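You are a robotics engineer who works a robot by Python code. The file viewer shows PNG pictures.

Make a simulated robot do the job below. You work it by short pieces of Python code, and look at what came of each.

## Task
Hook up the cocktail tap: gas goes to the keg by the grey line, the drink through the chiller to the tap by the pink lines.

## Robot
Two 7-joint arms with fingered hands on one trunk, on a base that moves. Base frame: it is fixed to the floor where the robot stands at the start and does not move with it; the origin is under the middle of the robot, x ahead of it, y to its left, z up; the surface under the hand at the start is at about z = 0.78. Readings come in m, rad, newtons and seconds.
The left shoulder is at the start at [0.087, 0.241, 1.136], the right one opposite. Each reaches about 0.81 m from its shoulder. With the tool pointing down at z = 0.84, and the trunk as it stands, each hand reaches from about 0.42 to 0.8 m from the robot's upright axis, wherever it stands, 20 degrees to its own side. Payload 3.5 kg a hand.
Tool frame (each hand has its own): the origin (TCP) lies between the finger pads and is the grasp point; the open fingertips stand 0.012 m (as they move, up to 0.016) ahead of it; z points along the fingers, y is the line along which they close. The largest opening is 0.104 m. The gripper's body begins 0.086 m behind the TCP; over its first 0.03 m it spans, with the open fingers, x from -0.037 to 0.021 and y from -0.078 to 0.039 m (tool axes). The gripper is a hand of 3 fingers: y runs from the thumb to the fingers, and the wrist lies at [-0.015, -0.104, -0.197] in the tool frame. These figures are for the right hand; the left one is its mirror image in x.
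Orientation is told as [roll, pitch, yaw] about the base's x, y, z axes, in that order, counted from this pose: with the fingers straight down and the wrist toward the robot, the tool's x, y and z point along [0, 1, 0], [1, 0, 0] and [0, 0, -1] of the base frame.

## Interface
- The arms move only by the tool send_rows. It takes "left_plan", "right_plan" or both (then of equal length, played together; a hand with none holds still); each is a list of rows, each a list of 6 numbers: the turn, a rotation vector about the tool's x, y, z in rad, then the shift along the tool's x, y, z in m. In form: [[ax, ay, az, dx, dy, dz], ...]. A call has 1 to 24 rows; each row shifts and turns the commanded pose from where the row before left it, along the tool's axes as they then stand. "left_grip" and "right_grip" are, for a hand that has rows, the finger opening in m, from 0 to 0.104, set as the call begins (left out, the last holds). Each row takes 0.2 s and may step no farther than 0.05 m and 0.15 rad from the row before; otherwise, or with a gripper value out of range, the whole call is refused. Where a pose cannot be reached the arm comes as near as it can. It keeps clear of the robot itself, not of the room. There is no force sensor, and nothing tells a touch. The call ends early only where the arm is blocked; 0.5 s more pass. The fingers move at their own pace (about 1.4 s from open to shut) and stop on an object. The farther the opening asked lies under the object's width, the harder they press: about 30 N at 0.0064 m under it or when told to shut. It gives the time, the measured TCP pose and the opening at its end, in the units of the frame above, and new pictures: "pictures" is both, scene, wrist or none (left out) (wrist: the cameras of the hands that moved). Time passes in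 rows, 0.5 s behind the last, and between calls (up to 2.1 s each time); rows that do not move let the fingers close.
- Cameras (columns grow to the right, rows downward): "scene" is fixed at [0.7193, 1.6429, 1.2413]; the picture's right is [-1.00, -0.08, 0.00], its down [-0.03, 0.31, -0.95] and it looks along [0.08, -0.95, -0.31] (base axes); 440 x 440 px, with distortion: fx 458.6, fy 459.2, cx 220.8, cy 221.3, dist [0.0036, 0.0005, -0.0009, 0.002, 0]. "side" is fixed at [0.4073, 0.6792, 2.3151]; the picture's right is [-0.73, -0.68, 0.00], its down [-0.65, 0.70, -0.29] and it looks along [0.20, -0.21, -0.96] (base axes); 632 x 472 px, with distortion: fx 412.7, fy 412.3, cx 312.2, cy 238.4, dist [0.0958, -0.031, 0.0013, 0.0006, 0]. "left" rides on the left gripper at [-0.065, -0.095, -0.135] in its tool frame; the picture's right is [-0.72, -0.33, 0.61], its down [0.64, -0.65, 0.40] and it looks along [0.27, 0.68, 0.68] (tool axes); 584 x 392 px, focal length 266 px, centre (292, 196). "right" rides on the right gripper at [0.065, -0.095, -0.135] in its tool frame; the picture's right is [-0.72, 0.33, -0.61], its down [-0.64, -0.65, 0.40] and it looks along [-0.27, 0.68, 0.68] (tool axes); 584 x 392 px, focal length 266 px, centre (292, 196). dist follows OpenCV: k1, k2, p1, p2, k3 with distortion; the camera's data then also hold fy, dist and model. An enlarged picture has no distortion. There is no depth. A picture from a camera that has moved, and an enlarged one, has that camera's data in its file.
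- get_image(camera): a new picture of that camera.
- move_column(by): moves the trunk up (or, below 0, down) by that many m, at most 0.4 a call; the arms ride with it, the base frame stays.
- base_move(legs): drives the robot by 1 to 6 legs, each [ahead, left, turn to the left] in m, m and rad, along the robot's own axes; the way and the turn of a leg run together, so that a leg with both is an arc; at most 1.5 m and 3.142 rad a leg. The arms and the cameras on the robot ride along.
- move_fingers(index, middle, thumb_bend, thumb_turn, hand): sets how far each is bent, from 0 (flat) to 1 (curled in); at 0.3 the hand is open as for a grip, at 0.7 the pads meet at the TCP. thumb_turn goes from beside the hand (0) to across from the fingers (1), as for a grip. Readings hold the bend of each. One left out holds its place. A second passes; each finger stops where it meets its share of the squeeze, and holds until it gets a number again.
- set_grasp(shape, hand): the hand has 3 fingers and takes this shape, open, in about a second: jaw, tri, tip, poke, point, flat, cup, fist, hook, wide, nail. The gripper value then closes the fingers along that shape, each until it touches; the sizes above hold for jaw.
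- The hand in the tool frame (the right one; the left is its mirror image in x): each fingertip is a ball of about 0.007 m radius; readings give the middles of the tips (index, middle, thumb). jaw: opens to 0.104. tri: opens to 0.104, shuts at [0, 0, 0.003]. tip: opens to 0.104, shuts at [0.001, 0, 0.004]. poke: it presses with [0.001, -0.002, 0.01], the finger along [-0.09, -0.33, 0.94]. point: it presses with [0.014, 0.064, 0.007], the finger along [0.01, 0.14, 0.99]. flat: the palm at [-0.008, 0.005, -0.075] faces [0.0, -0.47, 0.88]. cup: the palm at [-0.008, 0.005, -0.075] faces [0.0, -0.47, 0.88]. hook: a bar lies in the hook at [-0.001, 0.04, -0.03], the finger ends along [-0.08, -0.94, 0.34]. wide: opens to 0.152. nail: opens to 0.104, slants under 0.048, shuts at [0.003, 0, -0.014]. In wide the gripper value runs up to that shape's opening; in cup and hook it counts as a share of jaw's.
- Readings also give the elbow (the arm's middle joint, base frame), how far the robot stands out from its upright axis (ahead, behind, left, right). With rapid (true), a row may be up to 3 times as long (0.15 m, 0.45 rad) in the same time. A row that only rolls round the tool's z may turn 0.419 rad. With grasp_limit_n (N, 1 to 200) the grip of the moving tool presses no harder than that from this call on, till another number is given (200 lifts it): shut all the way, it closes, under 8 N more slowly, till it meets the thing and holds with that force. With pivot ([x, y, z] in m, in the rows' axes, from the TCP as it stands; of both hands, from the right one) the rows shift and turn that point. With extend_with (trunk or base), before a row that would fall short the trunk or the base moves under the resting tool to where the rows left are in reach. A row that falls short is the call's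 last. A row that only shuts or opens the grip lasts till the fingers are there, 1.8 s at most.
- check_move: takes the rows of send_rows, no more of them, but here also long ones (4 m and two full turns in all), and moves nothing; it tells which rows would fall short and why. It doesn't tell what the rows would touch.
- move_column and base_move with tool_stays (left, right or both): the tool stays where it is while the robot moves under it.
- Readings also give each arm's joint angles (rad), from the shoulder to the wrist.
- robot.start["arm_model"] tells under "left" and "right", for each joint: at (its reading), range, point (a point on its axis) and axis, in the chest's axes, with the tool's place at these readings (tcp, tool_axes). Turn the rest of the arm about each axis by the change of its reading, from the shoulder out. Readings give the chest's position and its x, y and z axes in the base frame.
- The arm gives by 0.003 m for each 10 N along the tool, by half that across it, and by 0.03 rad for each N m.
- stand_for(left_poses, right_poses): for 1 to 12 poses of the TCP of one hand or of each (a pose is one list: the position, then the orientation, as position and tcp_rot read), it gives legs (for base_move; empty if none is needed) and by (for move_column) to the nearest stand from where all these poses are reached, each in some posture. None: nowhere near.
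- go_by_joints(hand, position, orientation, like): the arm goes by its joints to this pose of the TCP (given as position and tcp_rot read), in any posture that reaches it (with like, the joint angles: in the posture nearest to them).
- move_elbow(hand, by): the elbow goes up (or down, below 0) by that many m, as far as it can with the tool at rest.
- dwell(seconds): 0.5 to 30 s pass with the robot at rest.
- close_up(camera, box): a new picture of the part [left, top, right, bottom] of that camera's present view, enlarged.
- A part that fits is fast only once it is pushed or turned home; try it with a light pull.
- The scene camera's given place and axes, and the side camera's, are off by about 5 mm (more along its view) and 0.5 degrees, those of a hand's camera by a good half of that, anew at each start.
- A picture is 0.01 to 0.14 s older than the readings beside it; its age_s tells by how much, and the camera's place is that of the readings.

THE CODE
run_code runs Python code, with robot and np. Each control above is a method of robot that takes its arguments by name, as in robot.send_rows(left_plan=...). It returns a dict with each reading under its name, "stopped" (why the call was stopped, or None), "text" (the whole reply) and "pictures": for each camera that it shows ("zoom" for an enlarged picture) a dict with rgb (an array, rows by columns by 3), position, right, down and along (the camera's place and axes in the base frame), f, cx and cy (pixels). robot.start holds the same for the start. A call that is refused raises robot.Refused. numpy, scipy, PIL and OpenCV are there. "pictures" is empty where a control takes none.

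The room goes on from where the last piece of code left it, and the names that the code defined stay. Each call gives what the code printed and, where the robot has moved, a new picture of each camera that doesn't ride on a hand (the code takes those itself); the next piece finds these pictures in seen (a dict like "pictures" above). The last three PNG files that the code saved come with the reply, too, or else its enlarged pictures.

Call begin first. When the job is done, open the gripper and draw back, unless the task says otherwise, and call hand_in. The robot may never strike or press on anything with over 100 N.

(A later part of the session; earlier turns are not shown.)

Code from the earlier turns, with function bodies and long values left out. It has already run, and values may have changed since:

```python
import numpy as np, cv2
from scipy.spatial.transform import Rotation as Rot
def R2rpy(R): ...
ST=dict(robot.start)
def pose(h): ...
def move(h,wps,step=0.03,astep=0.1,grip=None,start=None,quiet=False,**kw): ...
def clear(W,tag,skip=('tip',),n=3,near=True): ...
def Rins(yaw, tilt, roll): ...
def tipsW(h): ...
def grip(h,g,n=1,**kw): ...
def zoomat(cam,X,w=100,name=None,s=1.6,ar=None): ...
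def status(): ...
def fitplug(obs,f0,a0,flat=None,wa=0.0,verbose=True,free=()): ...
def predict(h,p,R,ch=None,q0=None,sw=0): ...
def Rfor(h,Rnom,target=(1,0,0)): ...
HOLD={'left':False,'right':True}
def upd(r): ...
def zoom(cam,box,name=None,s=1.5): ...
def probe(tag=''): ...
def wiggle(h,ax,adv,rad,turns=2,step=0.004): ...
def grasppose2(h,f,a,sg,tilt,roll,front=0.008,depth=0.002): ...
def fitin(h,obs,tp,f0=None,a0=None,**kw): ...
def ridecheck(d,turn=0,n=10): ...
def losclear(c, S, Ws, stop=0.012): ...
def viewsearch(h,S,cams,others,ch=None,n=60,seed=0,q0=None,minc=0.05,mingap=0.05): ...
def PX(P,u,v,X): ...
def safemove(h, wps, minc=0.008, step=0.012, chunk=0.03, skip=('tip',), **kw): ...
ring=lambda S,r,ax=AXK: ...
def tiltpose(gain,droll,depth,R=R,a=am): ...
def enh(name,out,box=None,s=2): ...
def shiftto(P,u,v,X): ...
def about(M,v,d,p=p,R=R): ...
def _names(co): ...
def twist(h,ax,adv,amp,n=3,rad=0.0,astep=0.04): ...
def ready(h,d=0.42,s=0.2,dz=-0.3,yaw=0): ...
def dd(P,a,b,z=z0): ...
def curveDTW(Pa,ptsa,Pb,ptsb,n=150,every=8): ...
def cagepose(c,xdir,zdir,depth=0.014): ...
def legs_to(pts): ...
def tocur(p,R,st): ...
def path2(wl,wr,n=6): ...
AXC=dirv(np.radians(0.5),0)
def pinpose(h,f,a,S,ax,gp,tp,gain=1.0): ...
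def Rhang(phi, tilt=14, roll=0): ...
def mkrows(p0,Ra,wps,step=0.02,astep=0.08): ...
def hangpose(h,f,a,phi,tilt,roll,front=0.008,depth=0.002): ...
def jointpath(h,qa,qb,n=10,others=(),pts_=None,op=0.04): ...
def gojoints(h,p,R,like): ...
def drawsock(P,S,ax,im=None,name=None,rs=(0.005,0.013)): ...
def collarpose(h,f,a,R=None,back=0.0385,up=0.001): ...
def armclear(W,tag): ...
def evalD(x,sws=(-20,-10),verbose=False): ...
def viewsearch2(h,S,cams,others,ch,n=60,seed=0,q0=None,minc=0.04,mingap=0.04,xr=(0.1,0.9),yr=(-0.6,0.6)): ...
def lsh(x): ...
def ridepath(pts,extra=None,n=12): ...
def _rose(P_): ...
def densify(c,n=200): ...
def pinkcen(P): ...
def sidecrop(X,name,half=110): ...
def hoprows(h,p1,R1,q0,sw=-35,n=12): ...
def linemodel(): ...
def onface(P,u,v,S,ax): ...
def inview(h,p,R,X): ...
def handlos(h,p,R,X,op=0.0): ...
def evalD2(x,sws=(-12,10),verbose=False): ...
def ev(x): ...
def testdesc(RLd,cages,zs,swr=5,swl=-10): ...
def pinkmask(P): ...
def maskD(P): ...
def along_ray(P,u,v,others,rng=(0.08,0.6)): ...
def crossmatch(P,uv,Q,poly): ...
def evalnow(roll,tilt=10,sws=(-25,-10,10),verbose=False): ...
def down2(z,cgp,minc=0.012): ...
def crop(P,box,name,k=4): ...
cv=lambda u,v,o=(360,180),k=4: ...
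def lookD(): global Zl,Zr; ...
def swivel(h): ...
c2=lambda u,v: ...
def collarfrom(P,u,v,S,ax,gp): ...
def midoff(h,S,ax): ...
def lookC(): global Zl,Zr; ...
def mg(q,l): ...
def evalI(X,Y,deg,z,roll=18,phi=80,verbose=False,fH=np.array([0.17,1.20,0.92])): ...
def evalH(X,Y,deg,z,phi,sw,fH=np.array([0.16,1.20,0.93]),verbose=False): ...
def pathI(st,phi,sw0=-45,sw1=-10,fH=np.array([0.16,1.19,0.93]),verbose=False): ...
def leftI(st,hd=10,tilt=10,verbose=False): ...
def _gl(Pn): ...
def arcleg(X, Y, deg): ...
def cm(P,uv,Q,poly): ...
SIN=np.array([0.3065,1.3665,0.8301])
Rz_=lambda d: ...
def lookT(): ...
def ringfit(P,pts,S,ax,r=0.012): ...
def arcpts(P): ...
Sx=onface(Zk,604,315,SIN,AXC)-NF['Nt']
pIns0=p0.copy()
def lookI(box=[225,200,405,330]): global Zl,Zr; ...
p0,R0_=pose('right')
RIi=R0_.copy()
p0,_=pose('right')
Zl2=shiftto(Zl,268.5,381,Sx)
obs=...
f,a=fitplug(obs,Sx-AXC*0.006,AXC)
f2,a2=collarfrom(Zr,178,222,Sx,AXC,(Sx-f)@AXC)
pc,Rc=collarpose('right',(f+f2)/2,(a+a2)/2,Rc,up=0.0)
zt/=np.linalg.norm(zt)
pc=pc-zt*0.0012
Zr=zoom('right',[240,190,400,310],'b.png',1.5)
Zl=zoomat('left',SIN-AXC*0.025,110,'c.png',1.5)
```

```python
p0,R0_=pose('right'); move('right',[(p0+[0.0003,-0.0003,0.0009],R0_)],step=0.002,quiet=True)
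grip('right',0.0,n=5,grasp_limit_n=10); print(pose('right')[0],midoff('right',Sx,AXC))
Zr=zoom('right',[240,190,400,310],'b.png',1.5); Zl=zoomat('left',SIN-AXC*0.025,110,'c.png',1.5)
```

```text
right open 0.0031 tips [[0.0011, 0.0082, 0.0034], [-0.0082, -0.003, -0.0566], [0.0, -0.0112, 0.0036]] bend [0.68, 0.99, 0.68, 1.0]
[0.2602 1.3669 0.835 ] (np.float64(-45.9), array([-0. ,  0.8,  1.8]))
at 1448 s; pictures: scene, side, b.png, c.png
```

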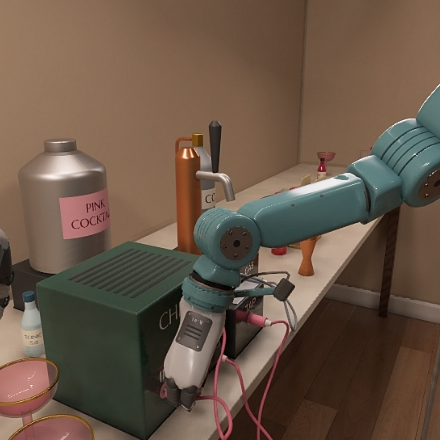

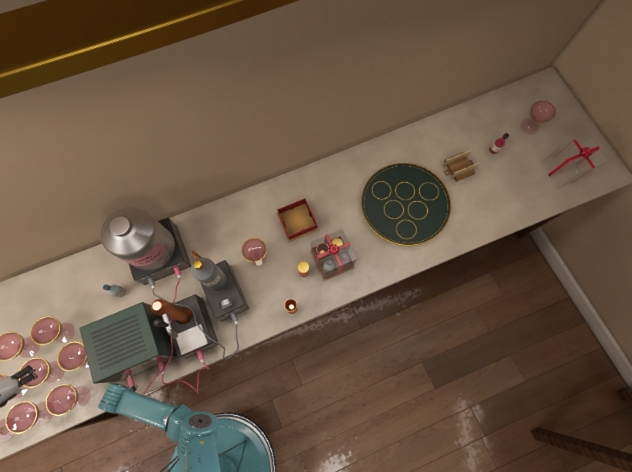

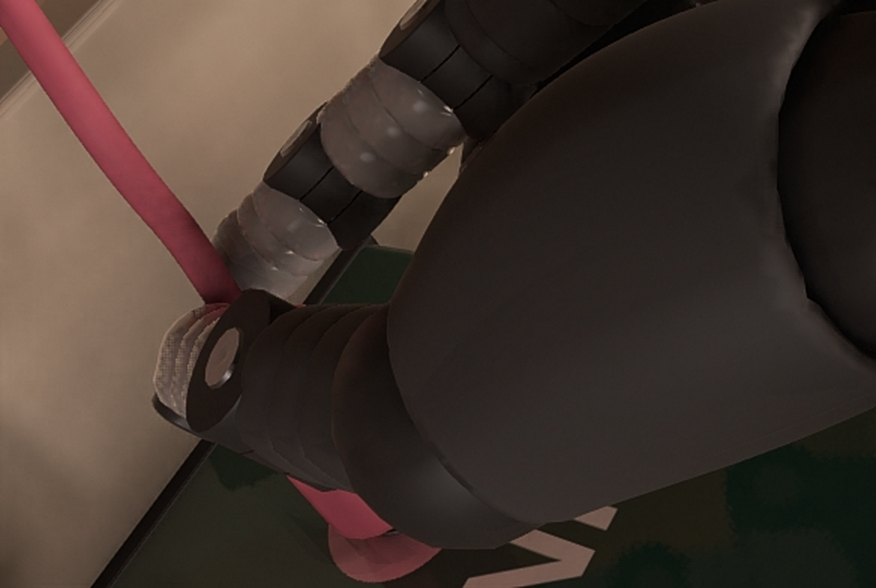

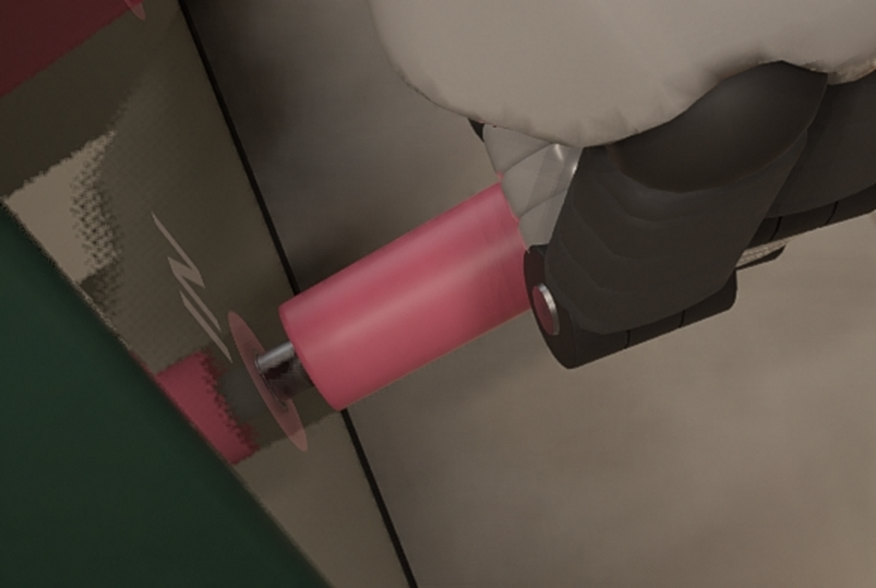

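```python
def lookJ():
    global Zr,Zl
    Zr=zoom('right',[240,190,400,310],'b.png',1.5); Zl=zoomat('left',SIN-AXC*0.02,100,'c.png',1.5)
grip('right',0.0,n=3,grasp_limit_n=18); print(pose('right')[0],midoff('right',Sx,AXC))
twist('right',AXC,0.007,2.5,n=2); print(midoff('right',Sx,AXC)); status(); lookJ()
```

```text
right open 0.0007 tips [[0.0012, 0.0064, 0.0039], [-0.0087, -0.0016, -0.0581], [0.0, -0.0112, 0.0036]] bend [0.69, 1.0, 0.68, 1.0]
[0.2599 1.3672 0.8353] (np.float64(-46.1), array([-0. ,  0.2,  2.1]))
twist 0.007 2.5 moved [1.7 1.1 1.4] at [0.2616 1.3683 0.8367] 0.0011 [[0.0022, 0.0055, 0.0048], [-0.0095, -0.0022, -0.059], [0.0024, -0.0112, 0.0026]]
(np.float64(-46.1), array([-0. ,  0.7,  3.3]))
L [(0.1113, 'glasses', 'finger'), (0.1232, 'chiller', 'finger')] R [(0.0252, 'chiller', 'finger'), (0.0415, 'counter', 'finger')] arms gap 0.185
at 1451 s; pictures: scene, side, b.png, c.png
```

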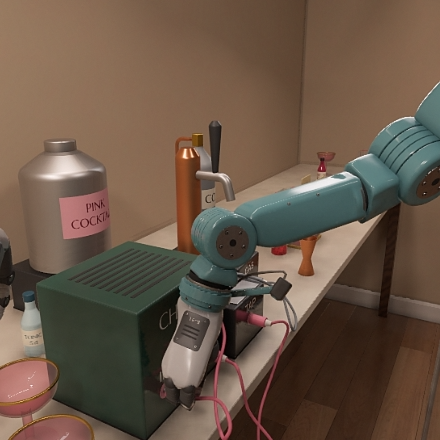

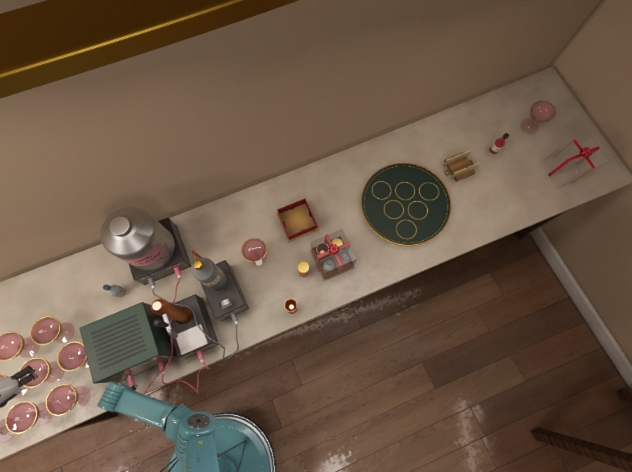

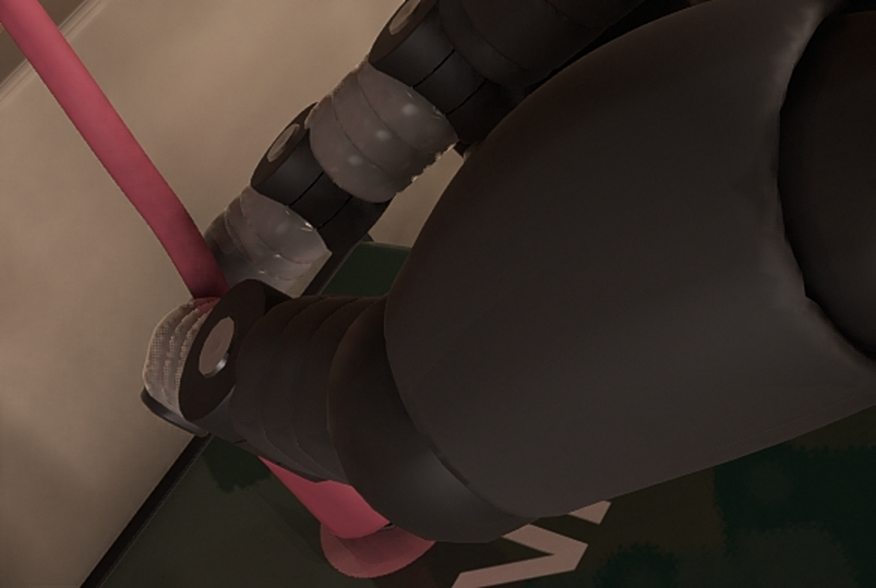

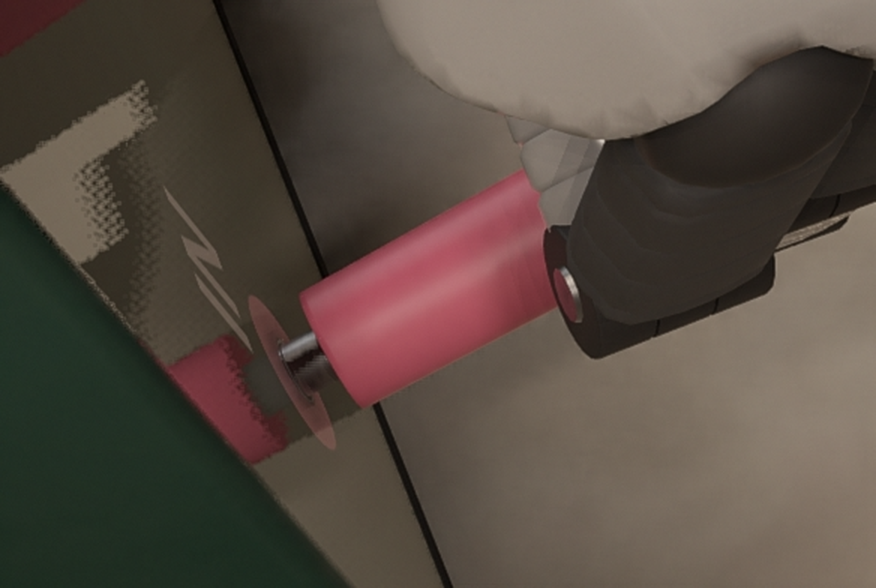

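```python
p0,R0_=pose('right'); move('right',[(p0+[0,-0.0002,-0.0012],R0_)],step=0.001,quiet=True)
twist('right',AXC,0.003,2.5,n=2); print(midoff('right',Sx,AXC)); lookJ()
```

```text
twist 0.003 2.5 moved [3.1 2.7 0.1] at [0.2644 1.37   0.8343] 0.0011 [[0.0029, 0.006, 0.0043], [-0.0095, -0.0022, -0.059], [0.0024, -0.0112, 0.0026]]
(np.float64(-43.8), array([-0. ,  2.6,  1. ]))
at 1455 s; pictures: scene, side, b.png, c.png
```

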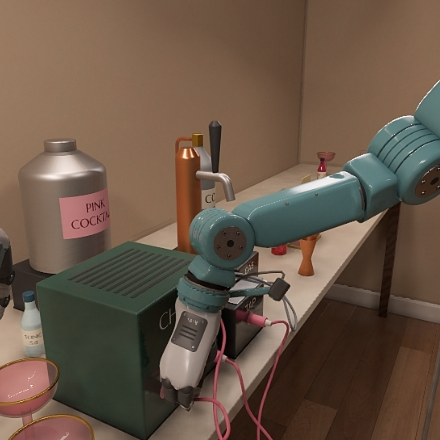

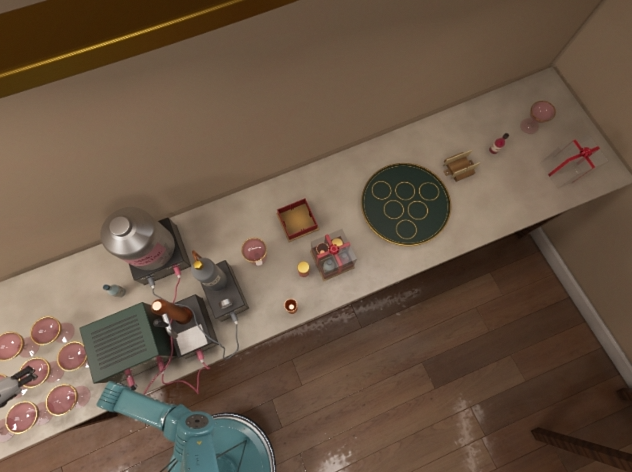

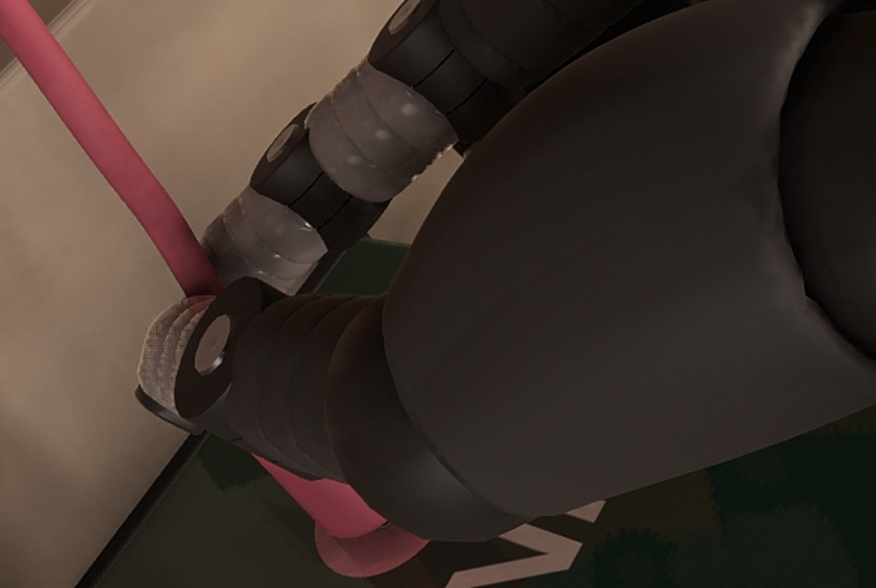

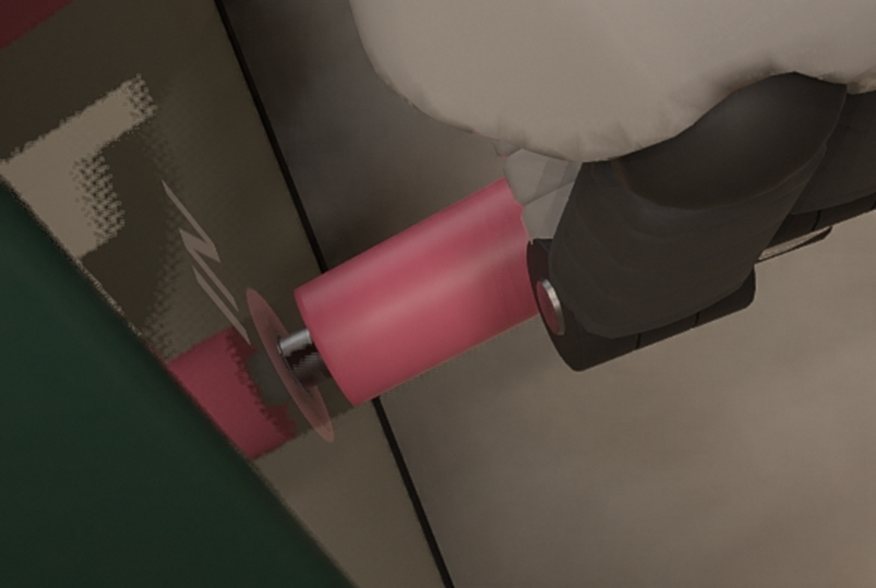

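```python
p0,R0_=pose('right'); move('right',[(p0+[0,-0.0015,0.0004],R0_)],step=0.001,quiet=True)
twist('right',AXC,0.003,2.5,n=2); print(midoff('right',Sx,AXC)); lookJ()
```

```text
twist 0.003 2.5 moved [6.1 0.  3.7] at [0.2704 1.3694 0.838 ] 0.0002 [[0.0083, 0.007, 0.0051], [-0.0084, -0.0026, -0.0542], [0.006, -0.0098, 0.0027]]
(np.float64(-42.0), array([-0. ,  2.5,  2.9]))
at 1459 s; pictures: scene, side, b.png, c.png
```

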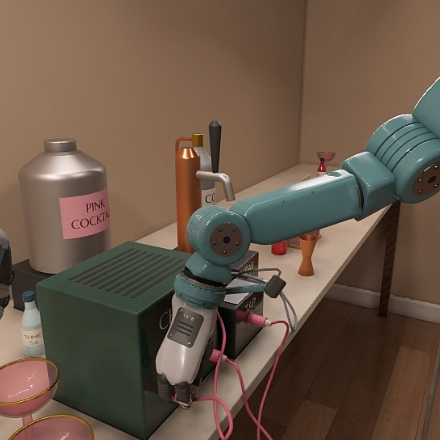

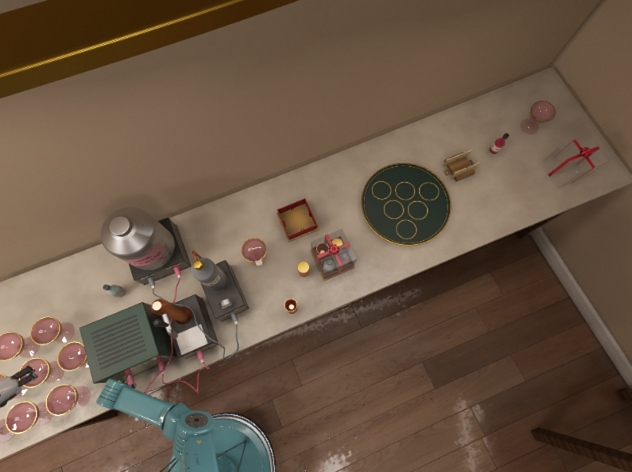

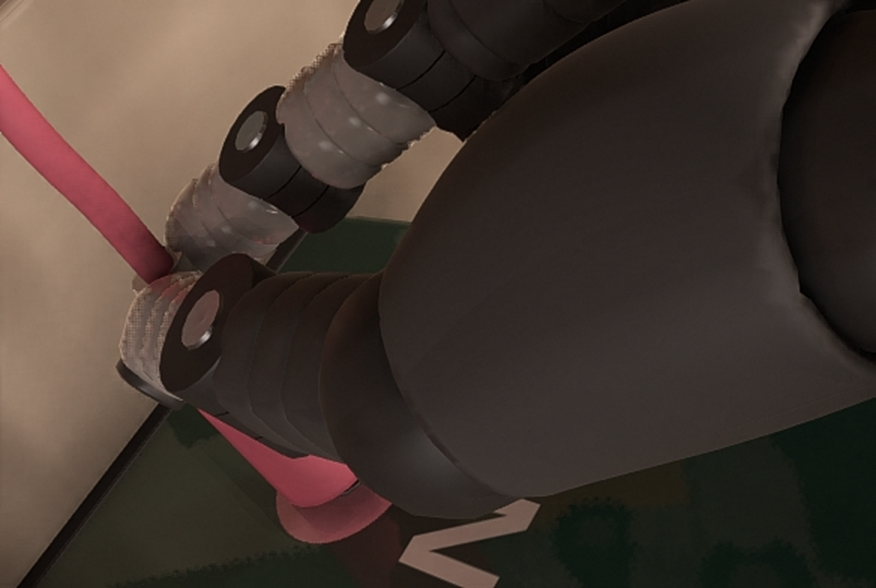

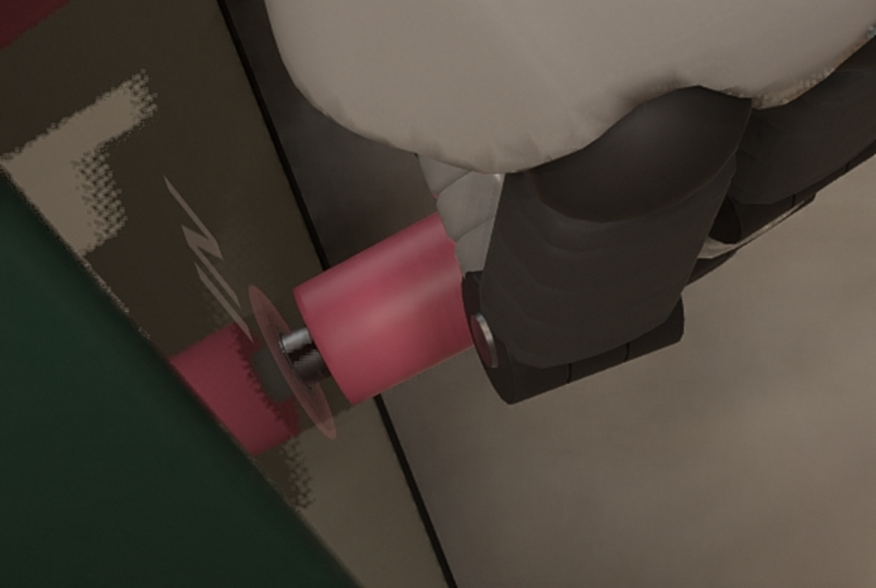

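```python
p0,R0_=pose('right'); move('right',[(p0-AXC*0.006,R0_)],step=0.002,quiet=True)
p0,R0_=pose('right'); move('right',[(p0-AXC*0.005,R0_)],step=0.002,quiet=True,grip=0.028); grip('right',0.028,n=3)
print(pose('right')[0],midoff('right',Sx,AXC))
Zr=zoom('right',[240,190,400,310],'b.png',1.5); Zl=zoomat('left',SIN-AXC*0.02,100,'c.png',1.5)
```

```text
right open 0.0281 tips [[-0.0004, 0.021, 0.0034], [-0.0095, -0.0033, -0.048], [0.0003, -0.0214, 0.0028]] bend [0.59, 0.93, 0.6, 1.0]
[0.2614 1.366  0.8361] (np.float64(-44.2), array([-0. ,  1.4,  3. ]))
at 1461 s; pictures: scene, side, b.png, c.png
```

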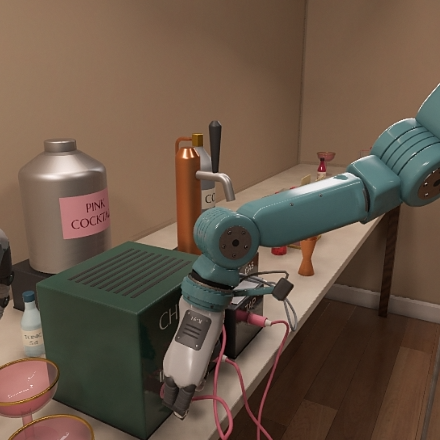

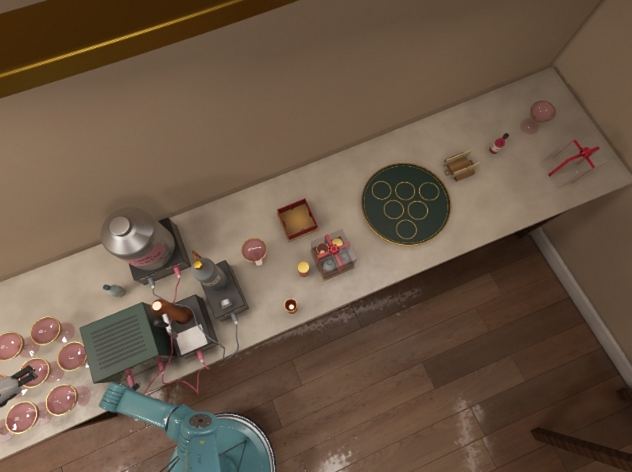

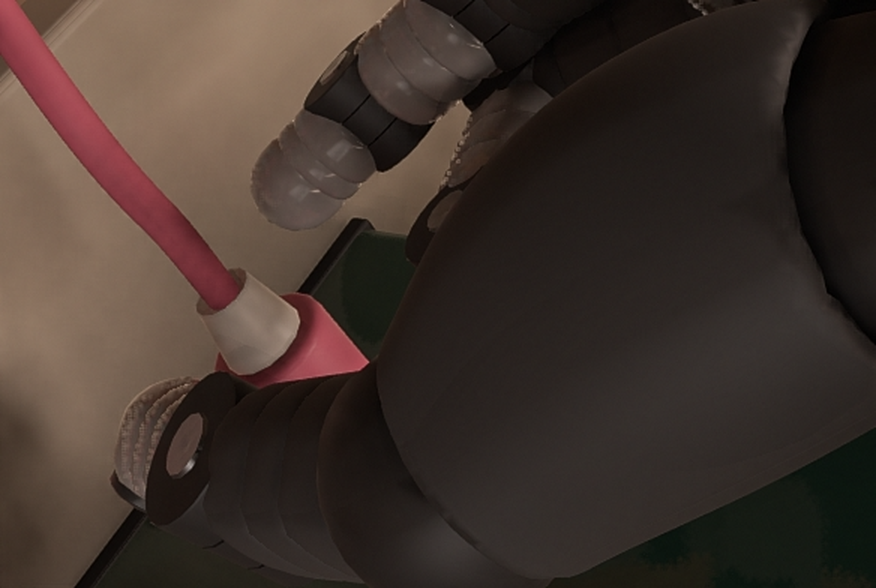

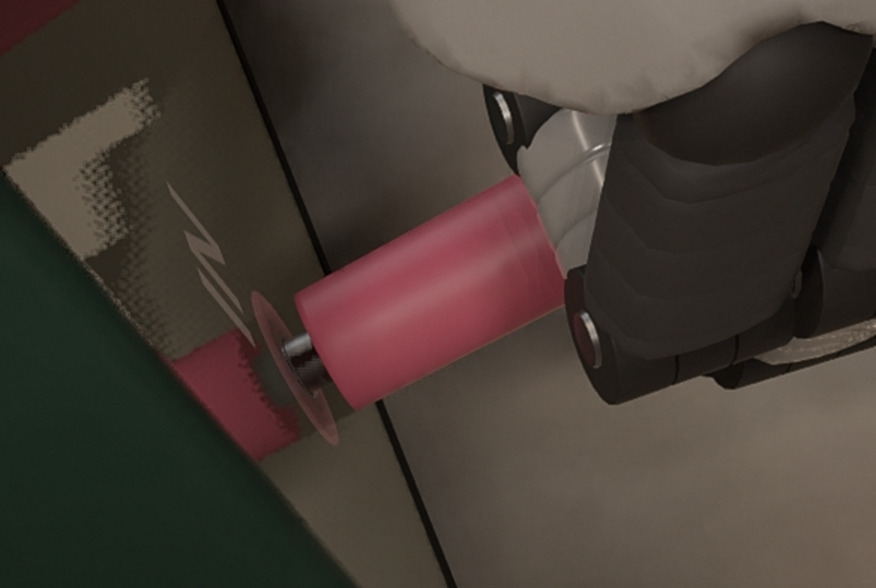

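```python
Zl2=shiftto(Zl,295,368,Sx)
obs=[(Zl2,'b',307,286),(Zl2,'b',512,179),(Zl2,'b',367,404),(Zl2,'b',558,309),(Zl2,'fc',295,298),(Zl2,'fc',353,411),
     (Zr,-0.040,222,290),(Zr,'b',318,302),(Zr,'b',365,361),(Zr,'b',218,366)]
f,a=fitplug(obs,Sx-AXC*0.005,AXC); gp=(Sx-f)@AXC; print('gap',gp,'pin mid offset',((f+a*0.011)-(Sx+AXC*(0.011-gp)))*1000)
f2,a2=collarfrom(Zr,222,290,Sx,AXC,gp); print(f-a*0.0385,f2-a2*0.0385,Sx-AXC*(0.0385+gp))
t=tipsW('right')[:,:3]; print('mid',(t[0]+t[2])/2)
```

```text
face [0.3024 1.364  0.8307] axis [ 0.999  -0.0096  0.0429] heading -0.6 elev 2.5 rms mm 0.52 shift []
gap 0.00408398171791601 pin mid offset [-0.0107 -0.1466  0.8194]
[0.264  1.3644 0.829 ] [0.2641 1.3646 0.827 ] [0.2639 1.3636 0.8303]
mid [0.2623 1.3649 0.8333]
at 1461 s; pictures: none, as the robot has not moved
```

```python
p0,R0_=pose('right'); t=tipsW('right')[:,:3]; d=np.array([0.2630,1.3645,0.8293])-(t[0]+t[2])/2
move('right',[(p0+d,R0_)],step=0.002); print(midoff('right',Sx,AXC))
zoom('right',[240,190,400,310],'a.png',1.5)
grip('right',0.0,n=5,grasp_limit_n=10); print(pose('right')[0],midoff('right',Sx,AXC)); lookJ()
```

```text
right at [0.2614 1.3659 0.8313] err mm [ 0.8 -0.3  0.8] rot err 0.0 open 0.0281 q [ 0.57  0.03 -0.99  1.05  0.58 -0.99 -0.91]
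(np.float64(-44.3), array([-0. ,  1.2, -1.8]))
right open 0.0069 tips [[0.0006, 0.0094, 0.0029], [-0.0082, -0.0029, -0.0569], [-0.0008, -0.0094, 0.0027]] bend [0.68, 1.0, 0.68, 1.0]
[0.2634 1.365  0.831 ] (np.float64(-42.3), array([-0. ,  0.6, -1.9]))
at 1464 s; pictures: scene, side, a.png, b.png, c.png
```

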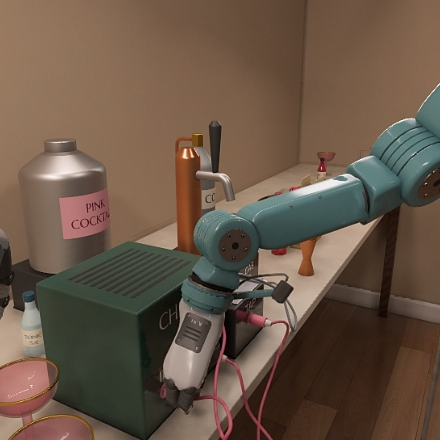

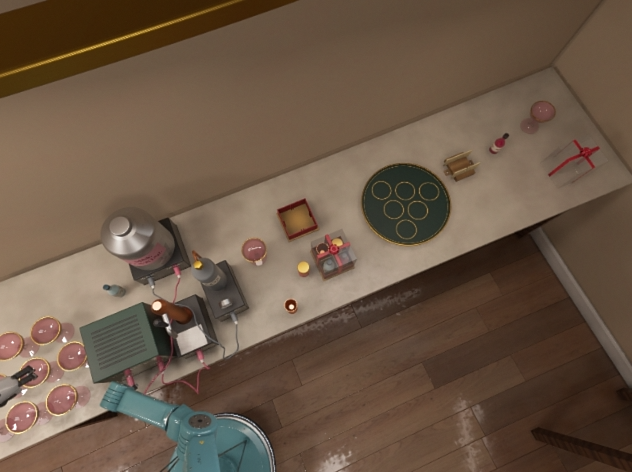

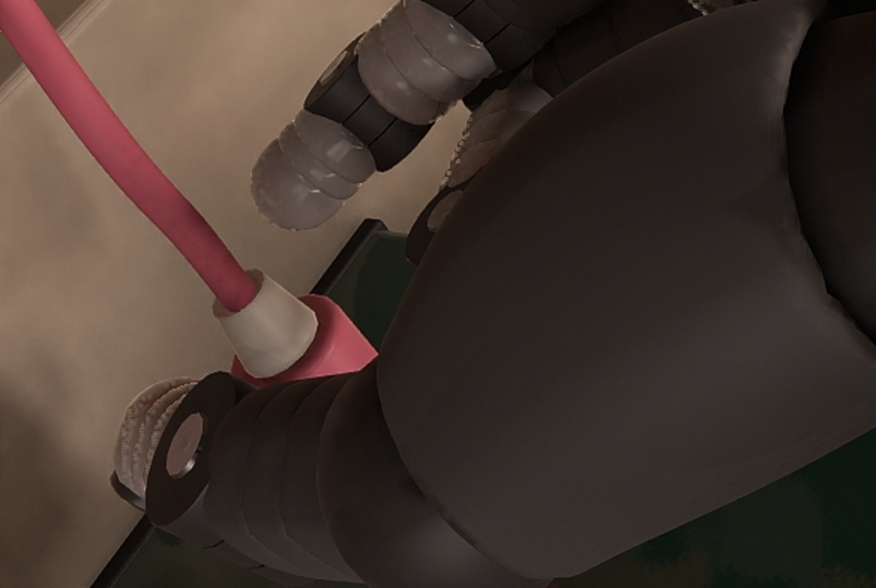

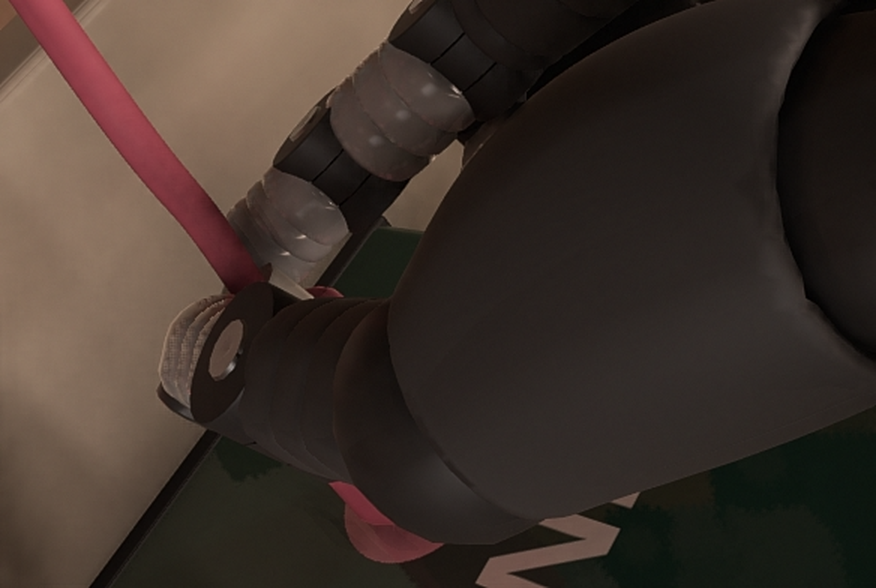

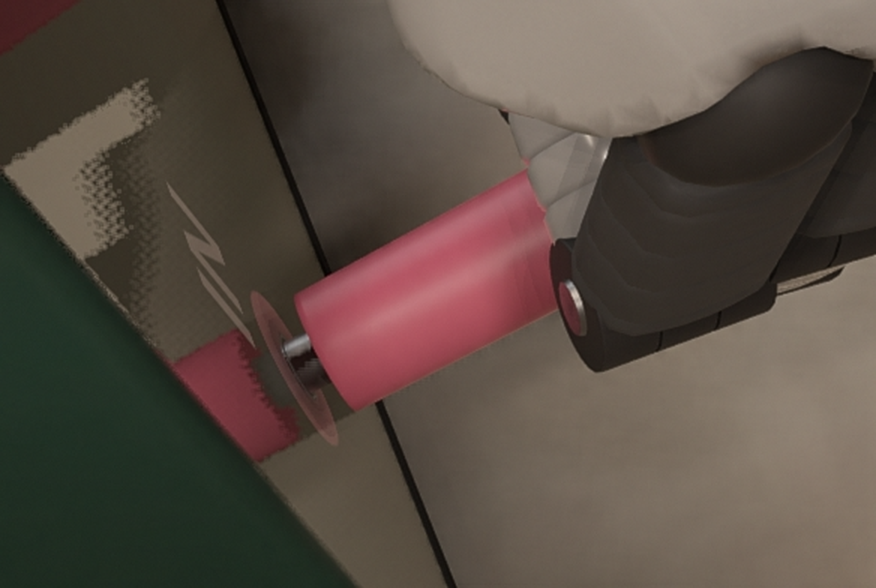

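```python
p0,R0_=pose('right'); move('right',[(p0+[0,-0.0002,0.0014],R0_)],step=0.001,quiet=True)
grip('right',0.0,n=3,grasp_limit_n=18); print(pose('right')[0],midoff('right',Sx,AXC))
zoom('right',[240,190,400,310],'a.png',1.5)
twist('right',AXC,0.007,2.5,n=2); print(midoff('right',Sx,AXC)); status(); lookJ()
```

```text
right open 0.0056 tips [[0.0024, 0.0096, 0.004], [-0.0082, -0.0015, -0.0589], [0.0017, -0.008, 0.0016]] bend [0.68, 1.0, 0.69, 1.0]
[0.2624 1.364  0.8326] (np.float64(-45.4), array([-0. ,  0.2, -1. ]))
twist 0.007 2.5 moved [ 4.1  1.3 -1.4] at [0.2666 1.3654 0.8312] 0.0056 [[0.0032, 0.01, 0.0038], [-0.0082, -0.0015, -0.0589], [0.0013, -0.0073, 0.0029]]
(np.float64(-41.4), array([-0. ,  1.8, -3.1]))
L [(0.1112, 'glasses', 'finger'), (0.1219, 'chiller', 'finger')] R [(0.0203, 'chiller', 'finger'), (0.0358, 'counter', 'finger')] arms gap 0.184
at 1468 s; pictures: scene, side, a.png, b.png, c.png
```

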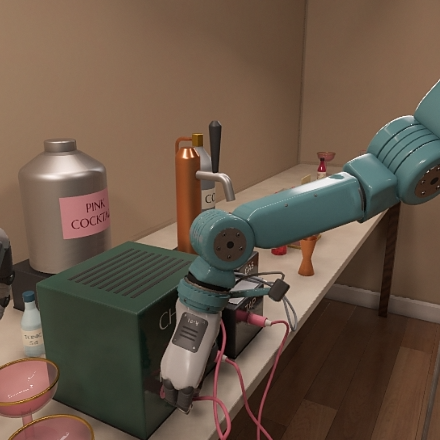

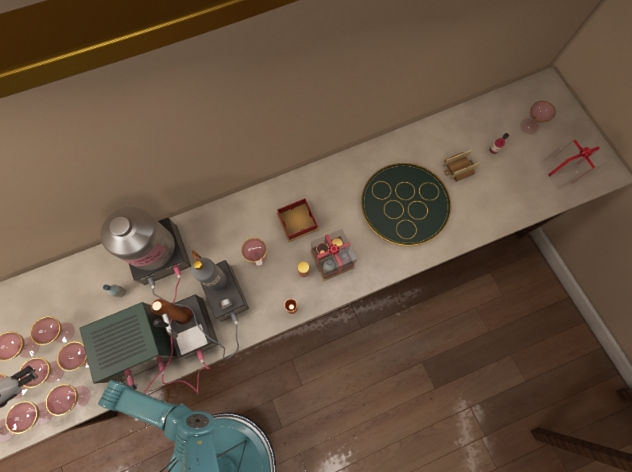

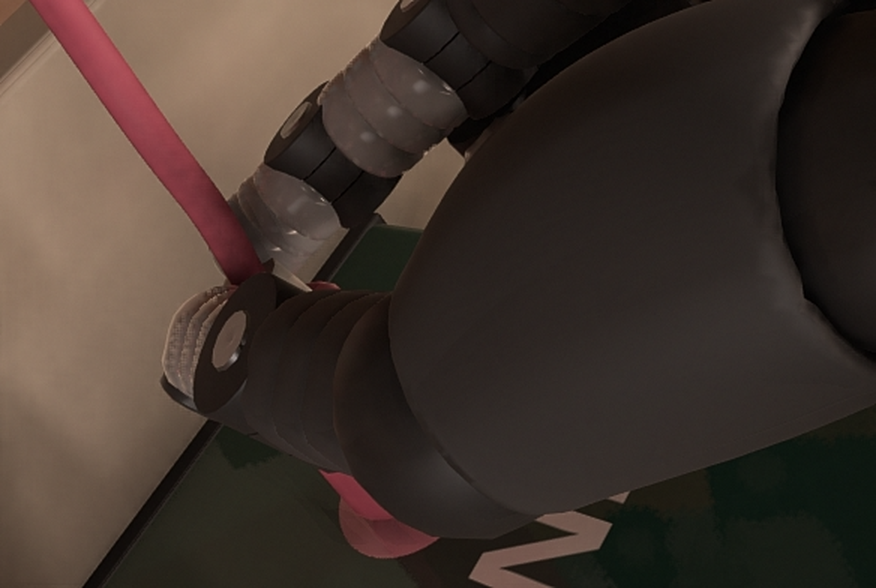

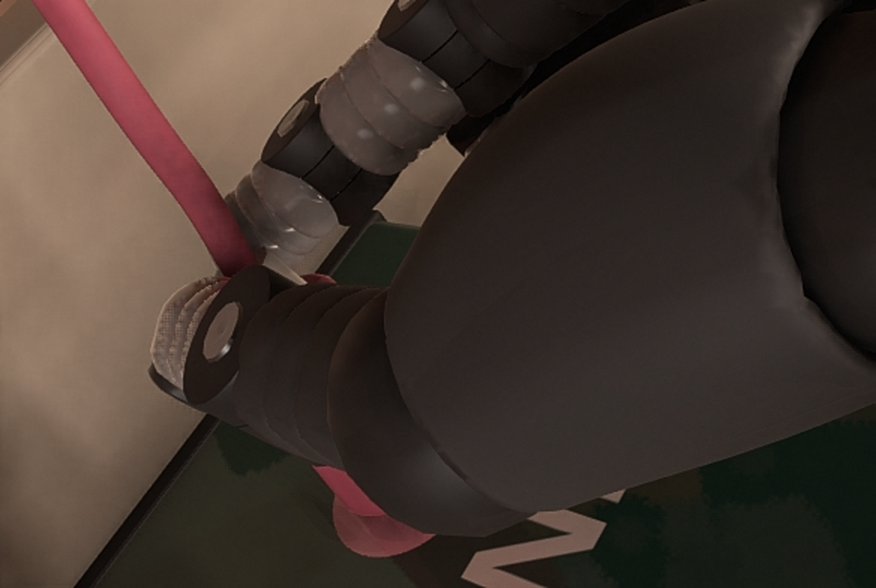

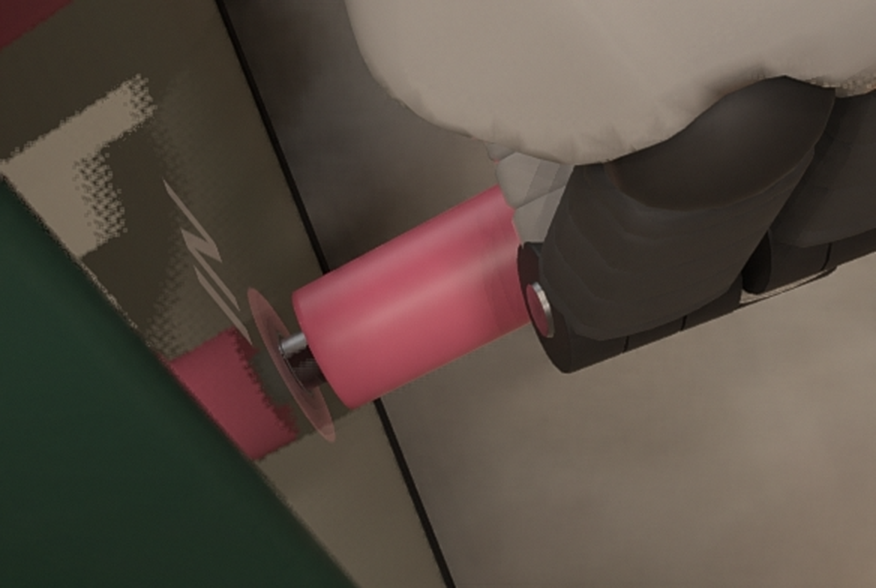

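```python
p0,R0_=pose('right'); move('right',[(p0+[0,-0.001,0.0025],R0_)],step=0.001,quiet=True); print(midoff('right',Sx,AXC))
twist('right',AXC,0.0028,2.5,n=2); print(midoff('right',Sx,AXC)); lookJ()
```

```text
(np.float64(-43.0), array([-0. ,  0.3, -0.6]))
twist 0.0028 2.5 moved [1.8 1.6 0. ] at [0.2667 1.3654 0.8337] 0.0056 [[0.0032, 0.01, 0.0038], [-0.0082, -0.0015, -0.0589], [0.0035, -0.0085, 0.0026]]
(np.float64(-42.3), array([-0. ,  1.2, -0.5]))
at 1472 s; pictures: scene, side, b.png, c.png
```

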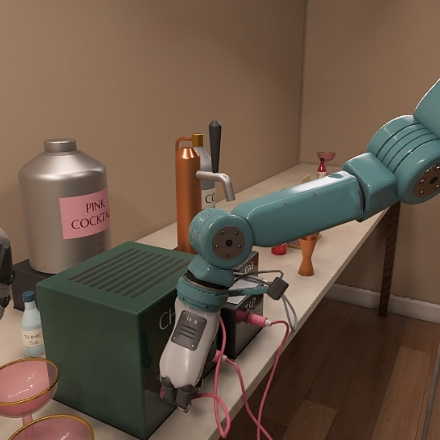

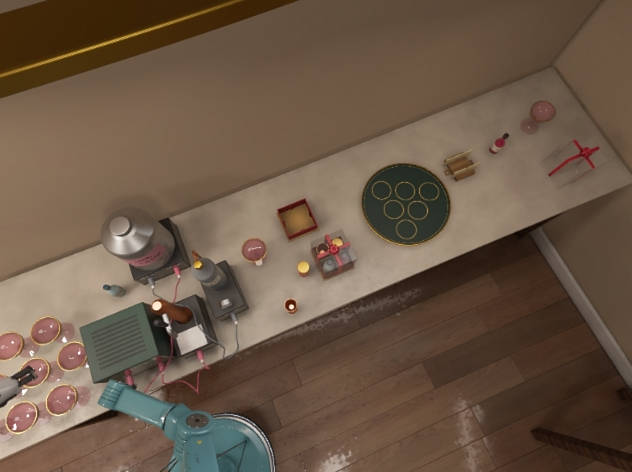

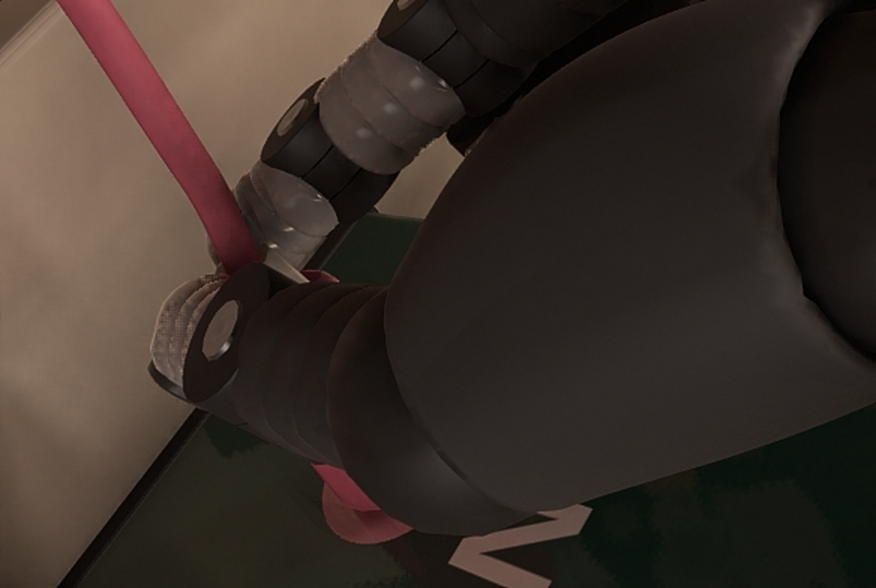

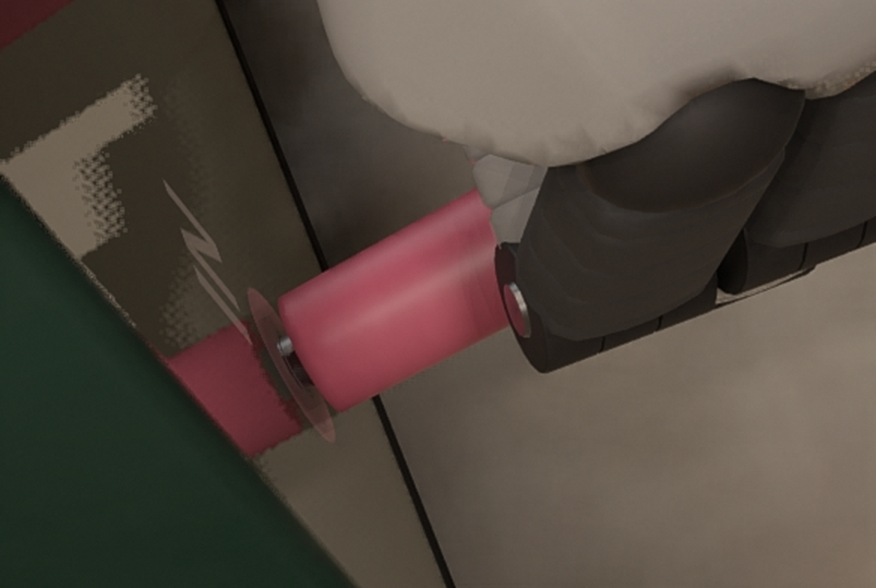

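```python
p0,R0_=pose('right'); move('right',[(p0+[0,-0.0004,0.0003],R0_)],step=0.001,quiet=True)
twist('right',AXC,0.0028,2.5,n=2); print(midoff('right',Sx,AXC)); status(); lookJ()
```

```text
twist 0.0028 2.5 moved [ 2.8 -2.  -1.5] at [0.2695 1.3629 0.8324] 0.0057 [[0.0032, 0.01, 0.0038], [-0.0082, -0.0015, -0.0589], [0.0035, -0.0085, 0.0026]]
(np.float64(-39.5), array([ 0. , -1.4, -1.9]))
L [(0.1111, 'glasses', 'finger'), (0.122, 'chiller', 'finger')] R [(0.0173, 'chiller', 'finger'), (0.0371, 'counter', 'finger')] arms gap 0.184
at 1475 s; pictures: scene, side, b.png, c.png
```

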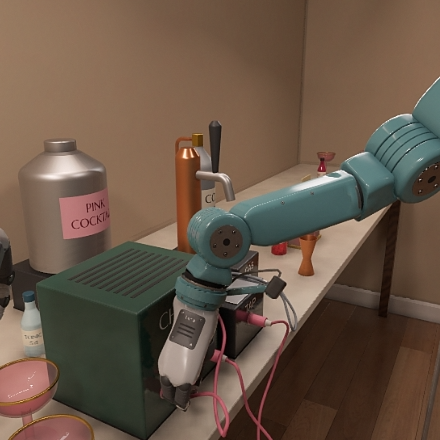

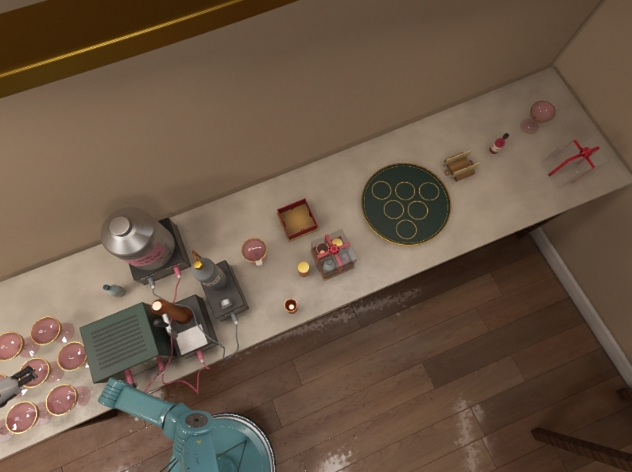

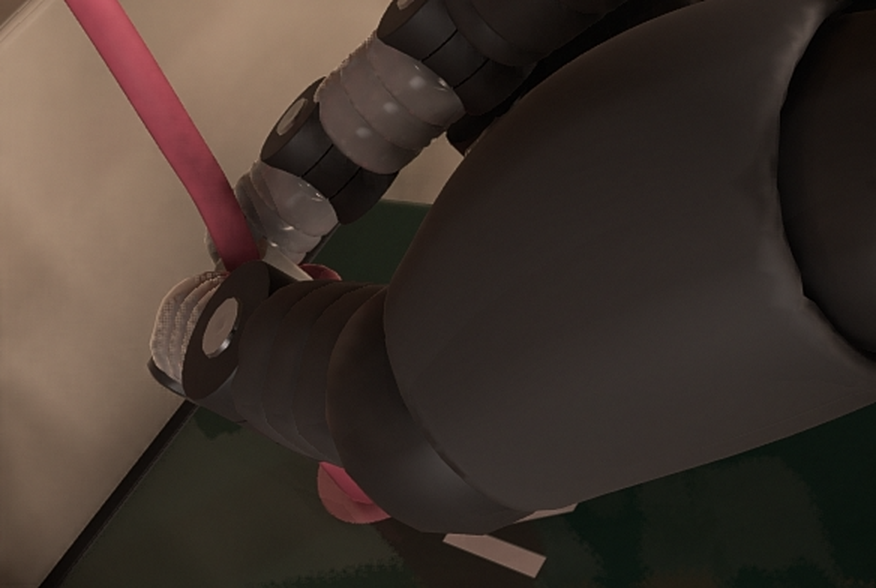

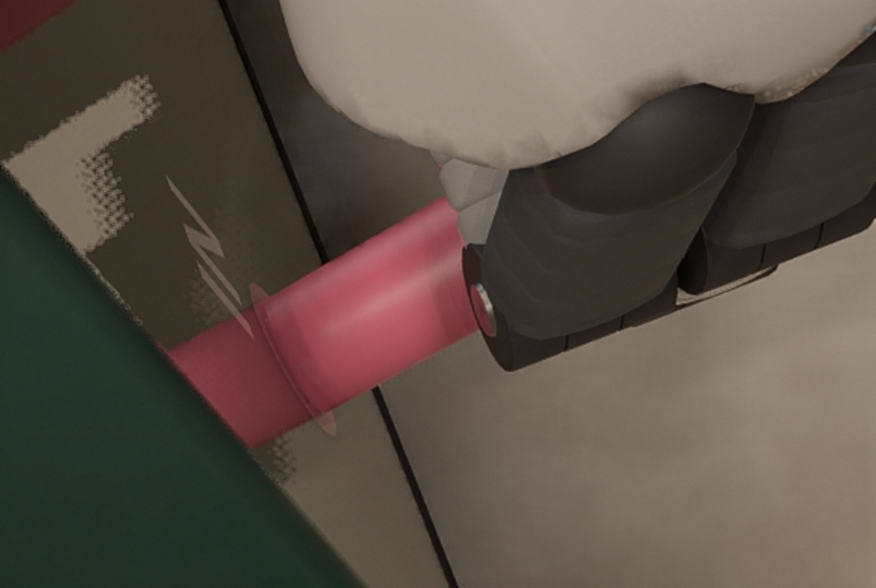

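```python
p0,R0_=pose('right'); move('right',[(p0+AXC*0.0012,R0_)],step=0.001,quiet=True); print(pose('right')[0],midoff('right',Sx,AXC))
p0,R0_=pose('right'); move('right',[(p0-AXC*0.0062,R0_)],step=0.0015,quiet=True); print('unloaded',pose('right')[0],midoff('right',Sx,AXC),ST['right_fingertips'])
Zl=zoomat('left',SIN-AXC*0.02,100,'a.png',1.5)
grip('right',0.0,n=2,grasp_limit_n=8)
p0,R0_=pose('right'); move('right',[(p0-AXC*0.0045,R0_)],step=0.001,quiet=True); print('pulled',(pose('right')[0]-p0)*1000,midoff('right',Sx,AXC),ST['right_fingertips'])
lookJ()
```

```text
[0.2697 1.363  0.8323] (np.float64(-39.4), array([ 0. , -1.2, -1.9]))
unloaded [0.2684 1.3629 0.8331] (np.float64(-40.0), array([ 0. , -0.8, -1. ])) [[0.0032, 0.01, 0.0038], [-0.0082, -0.0015, -0.0589], [0.0022, -0.0077, 0.0023]]
right open 0.006 tips [[0.0021, 0.0098, 0.0037], [-0.0082, -0.0015, -0.0589], [0.0022, -0.0077, 0.0023]] bend [0.67, 1.0, 0.68, 1.0]
pulled [-1.8756  1.2378  0.1   ] (np.float64(-40.2), array([-0. ,  1.1, -0.6])) [[0.001, 0.0113, 0.0038], [-0.0082, -0.0015, -0.0589], [-0.0001, -0.0079, 0.0027]]
at 1479 s; pictures: scene, side, a.png, b.png, c.png
```

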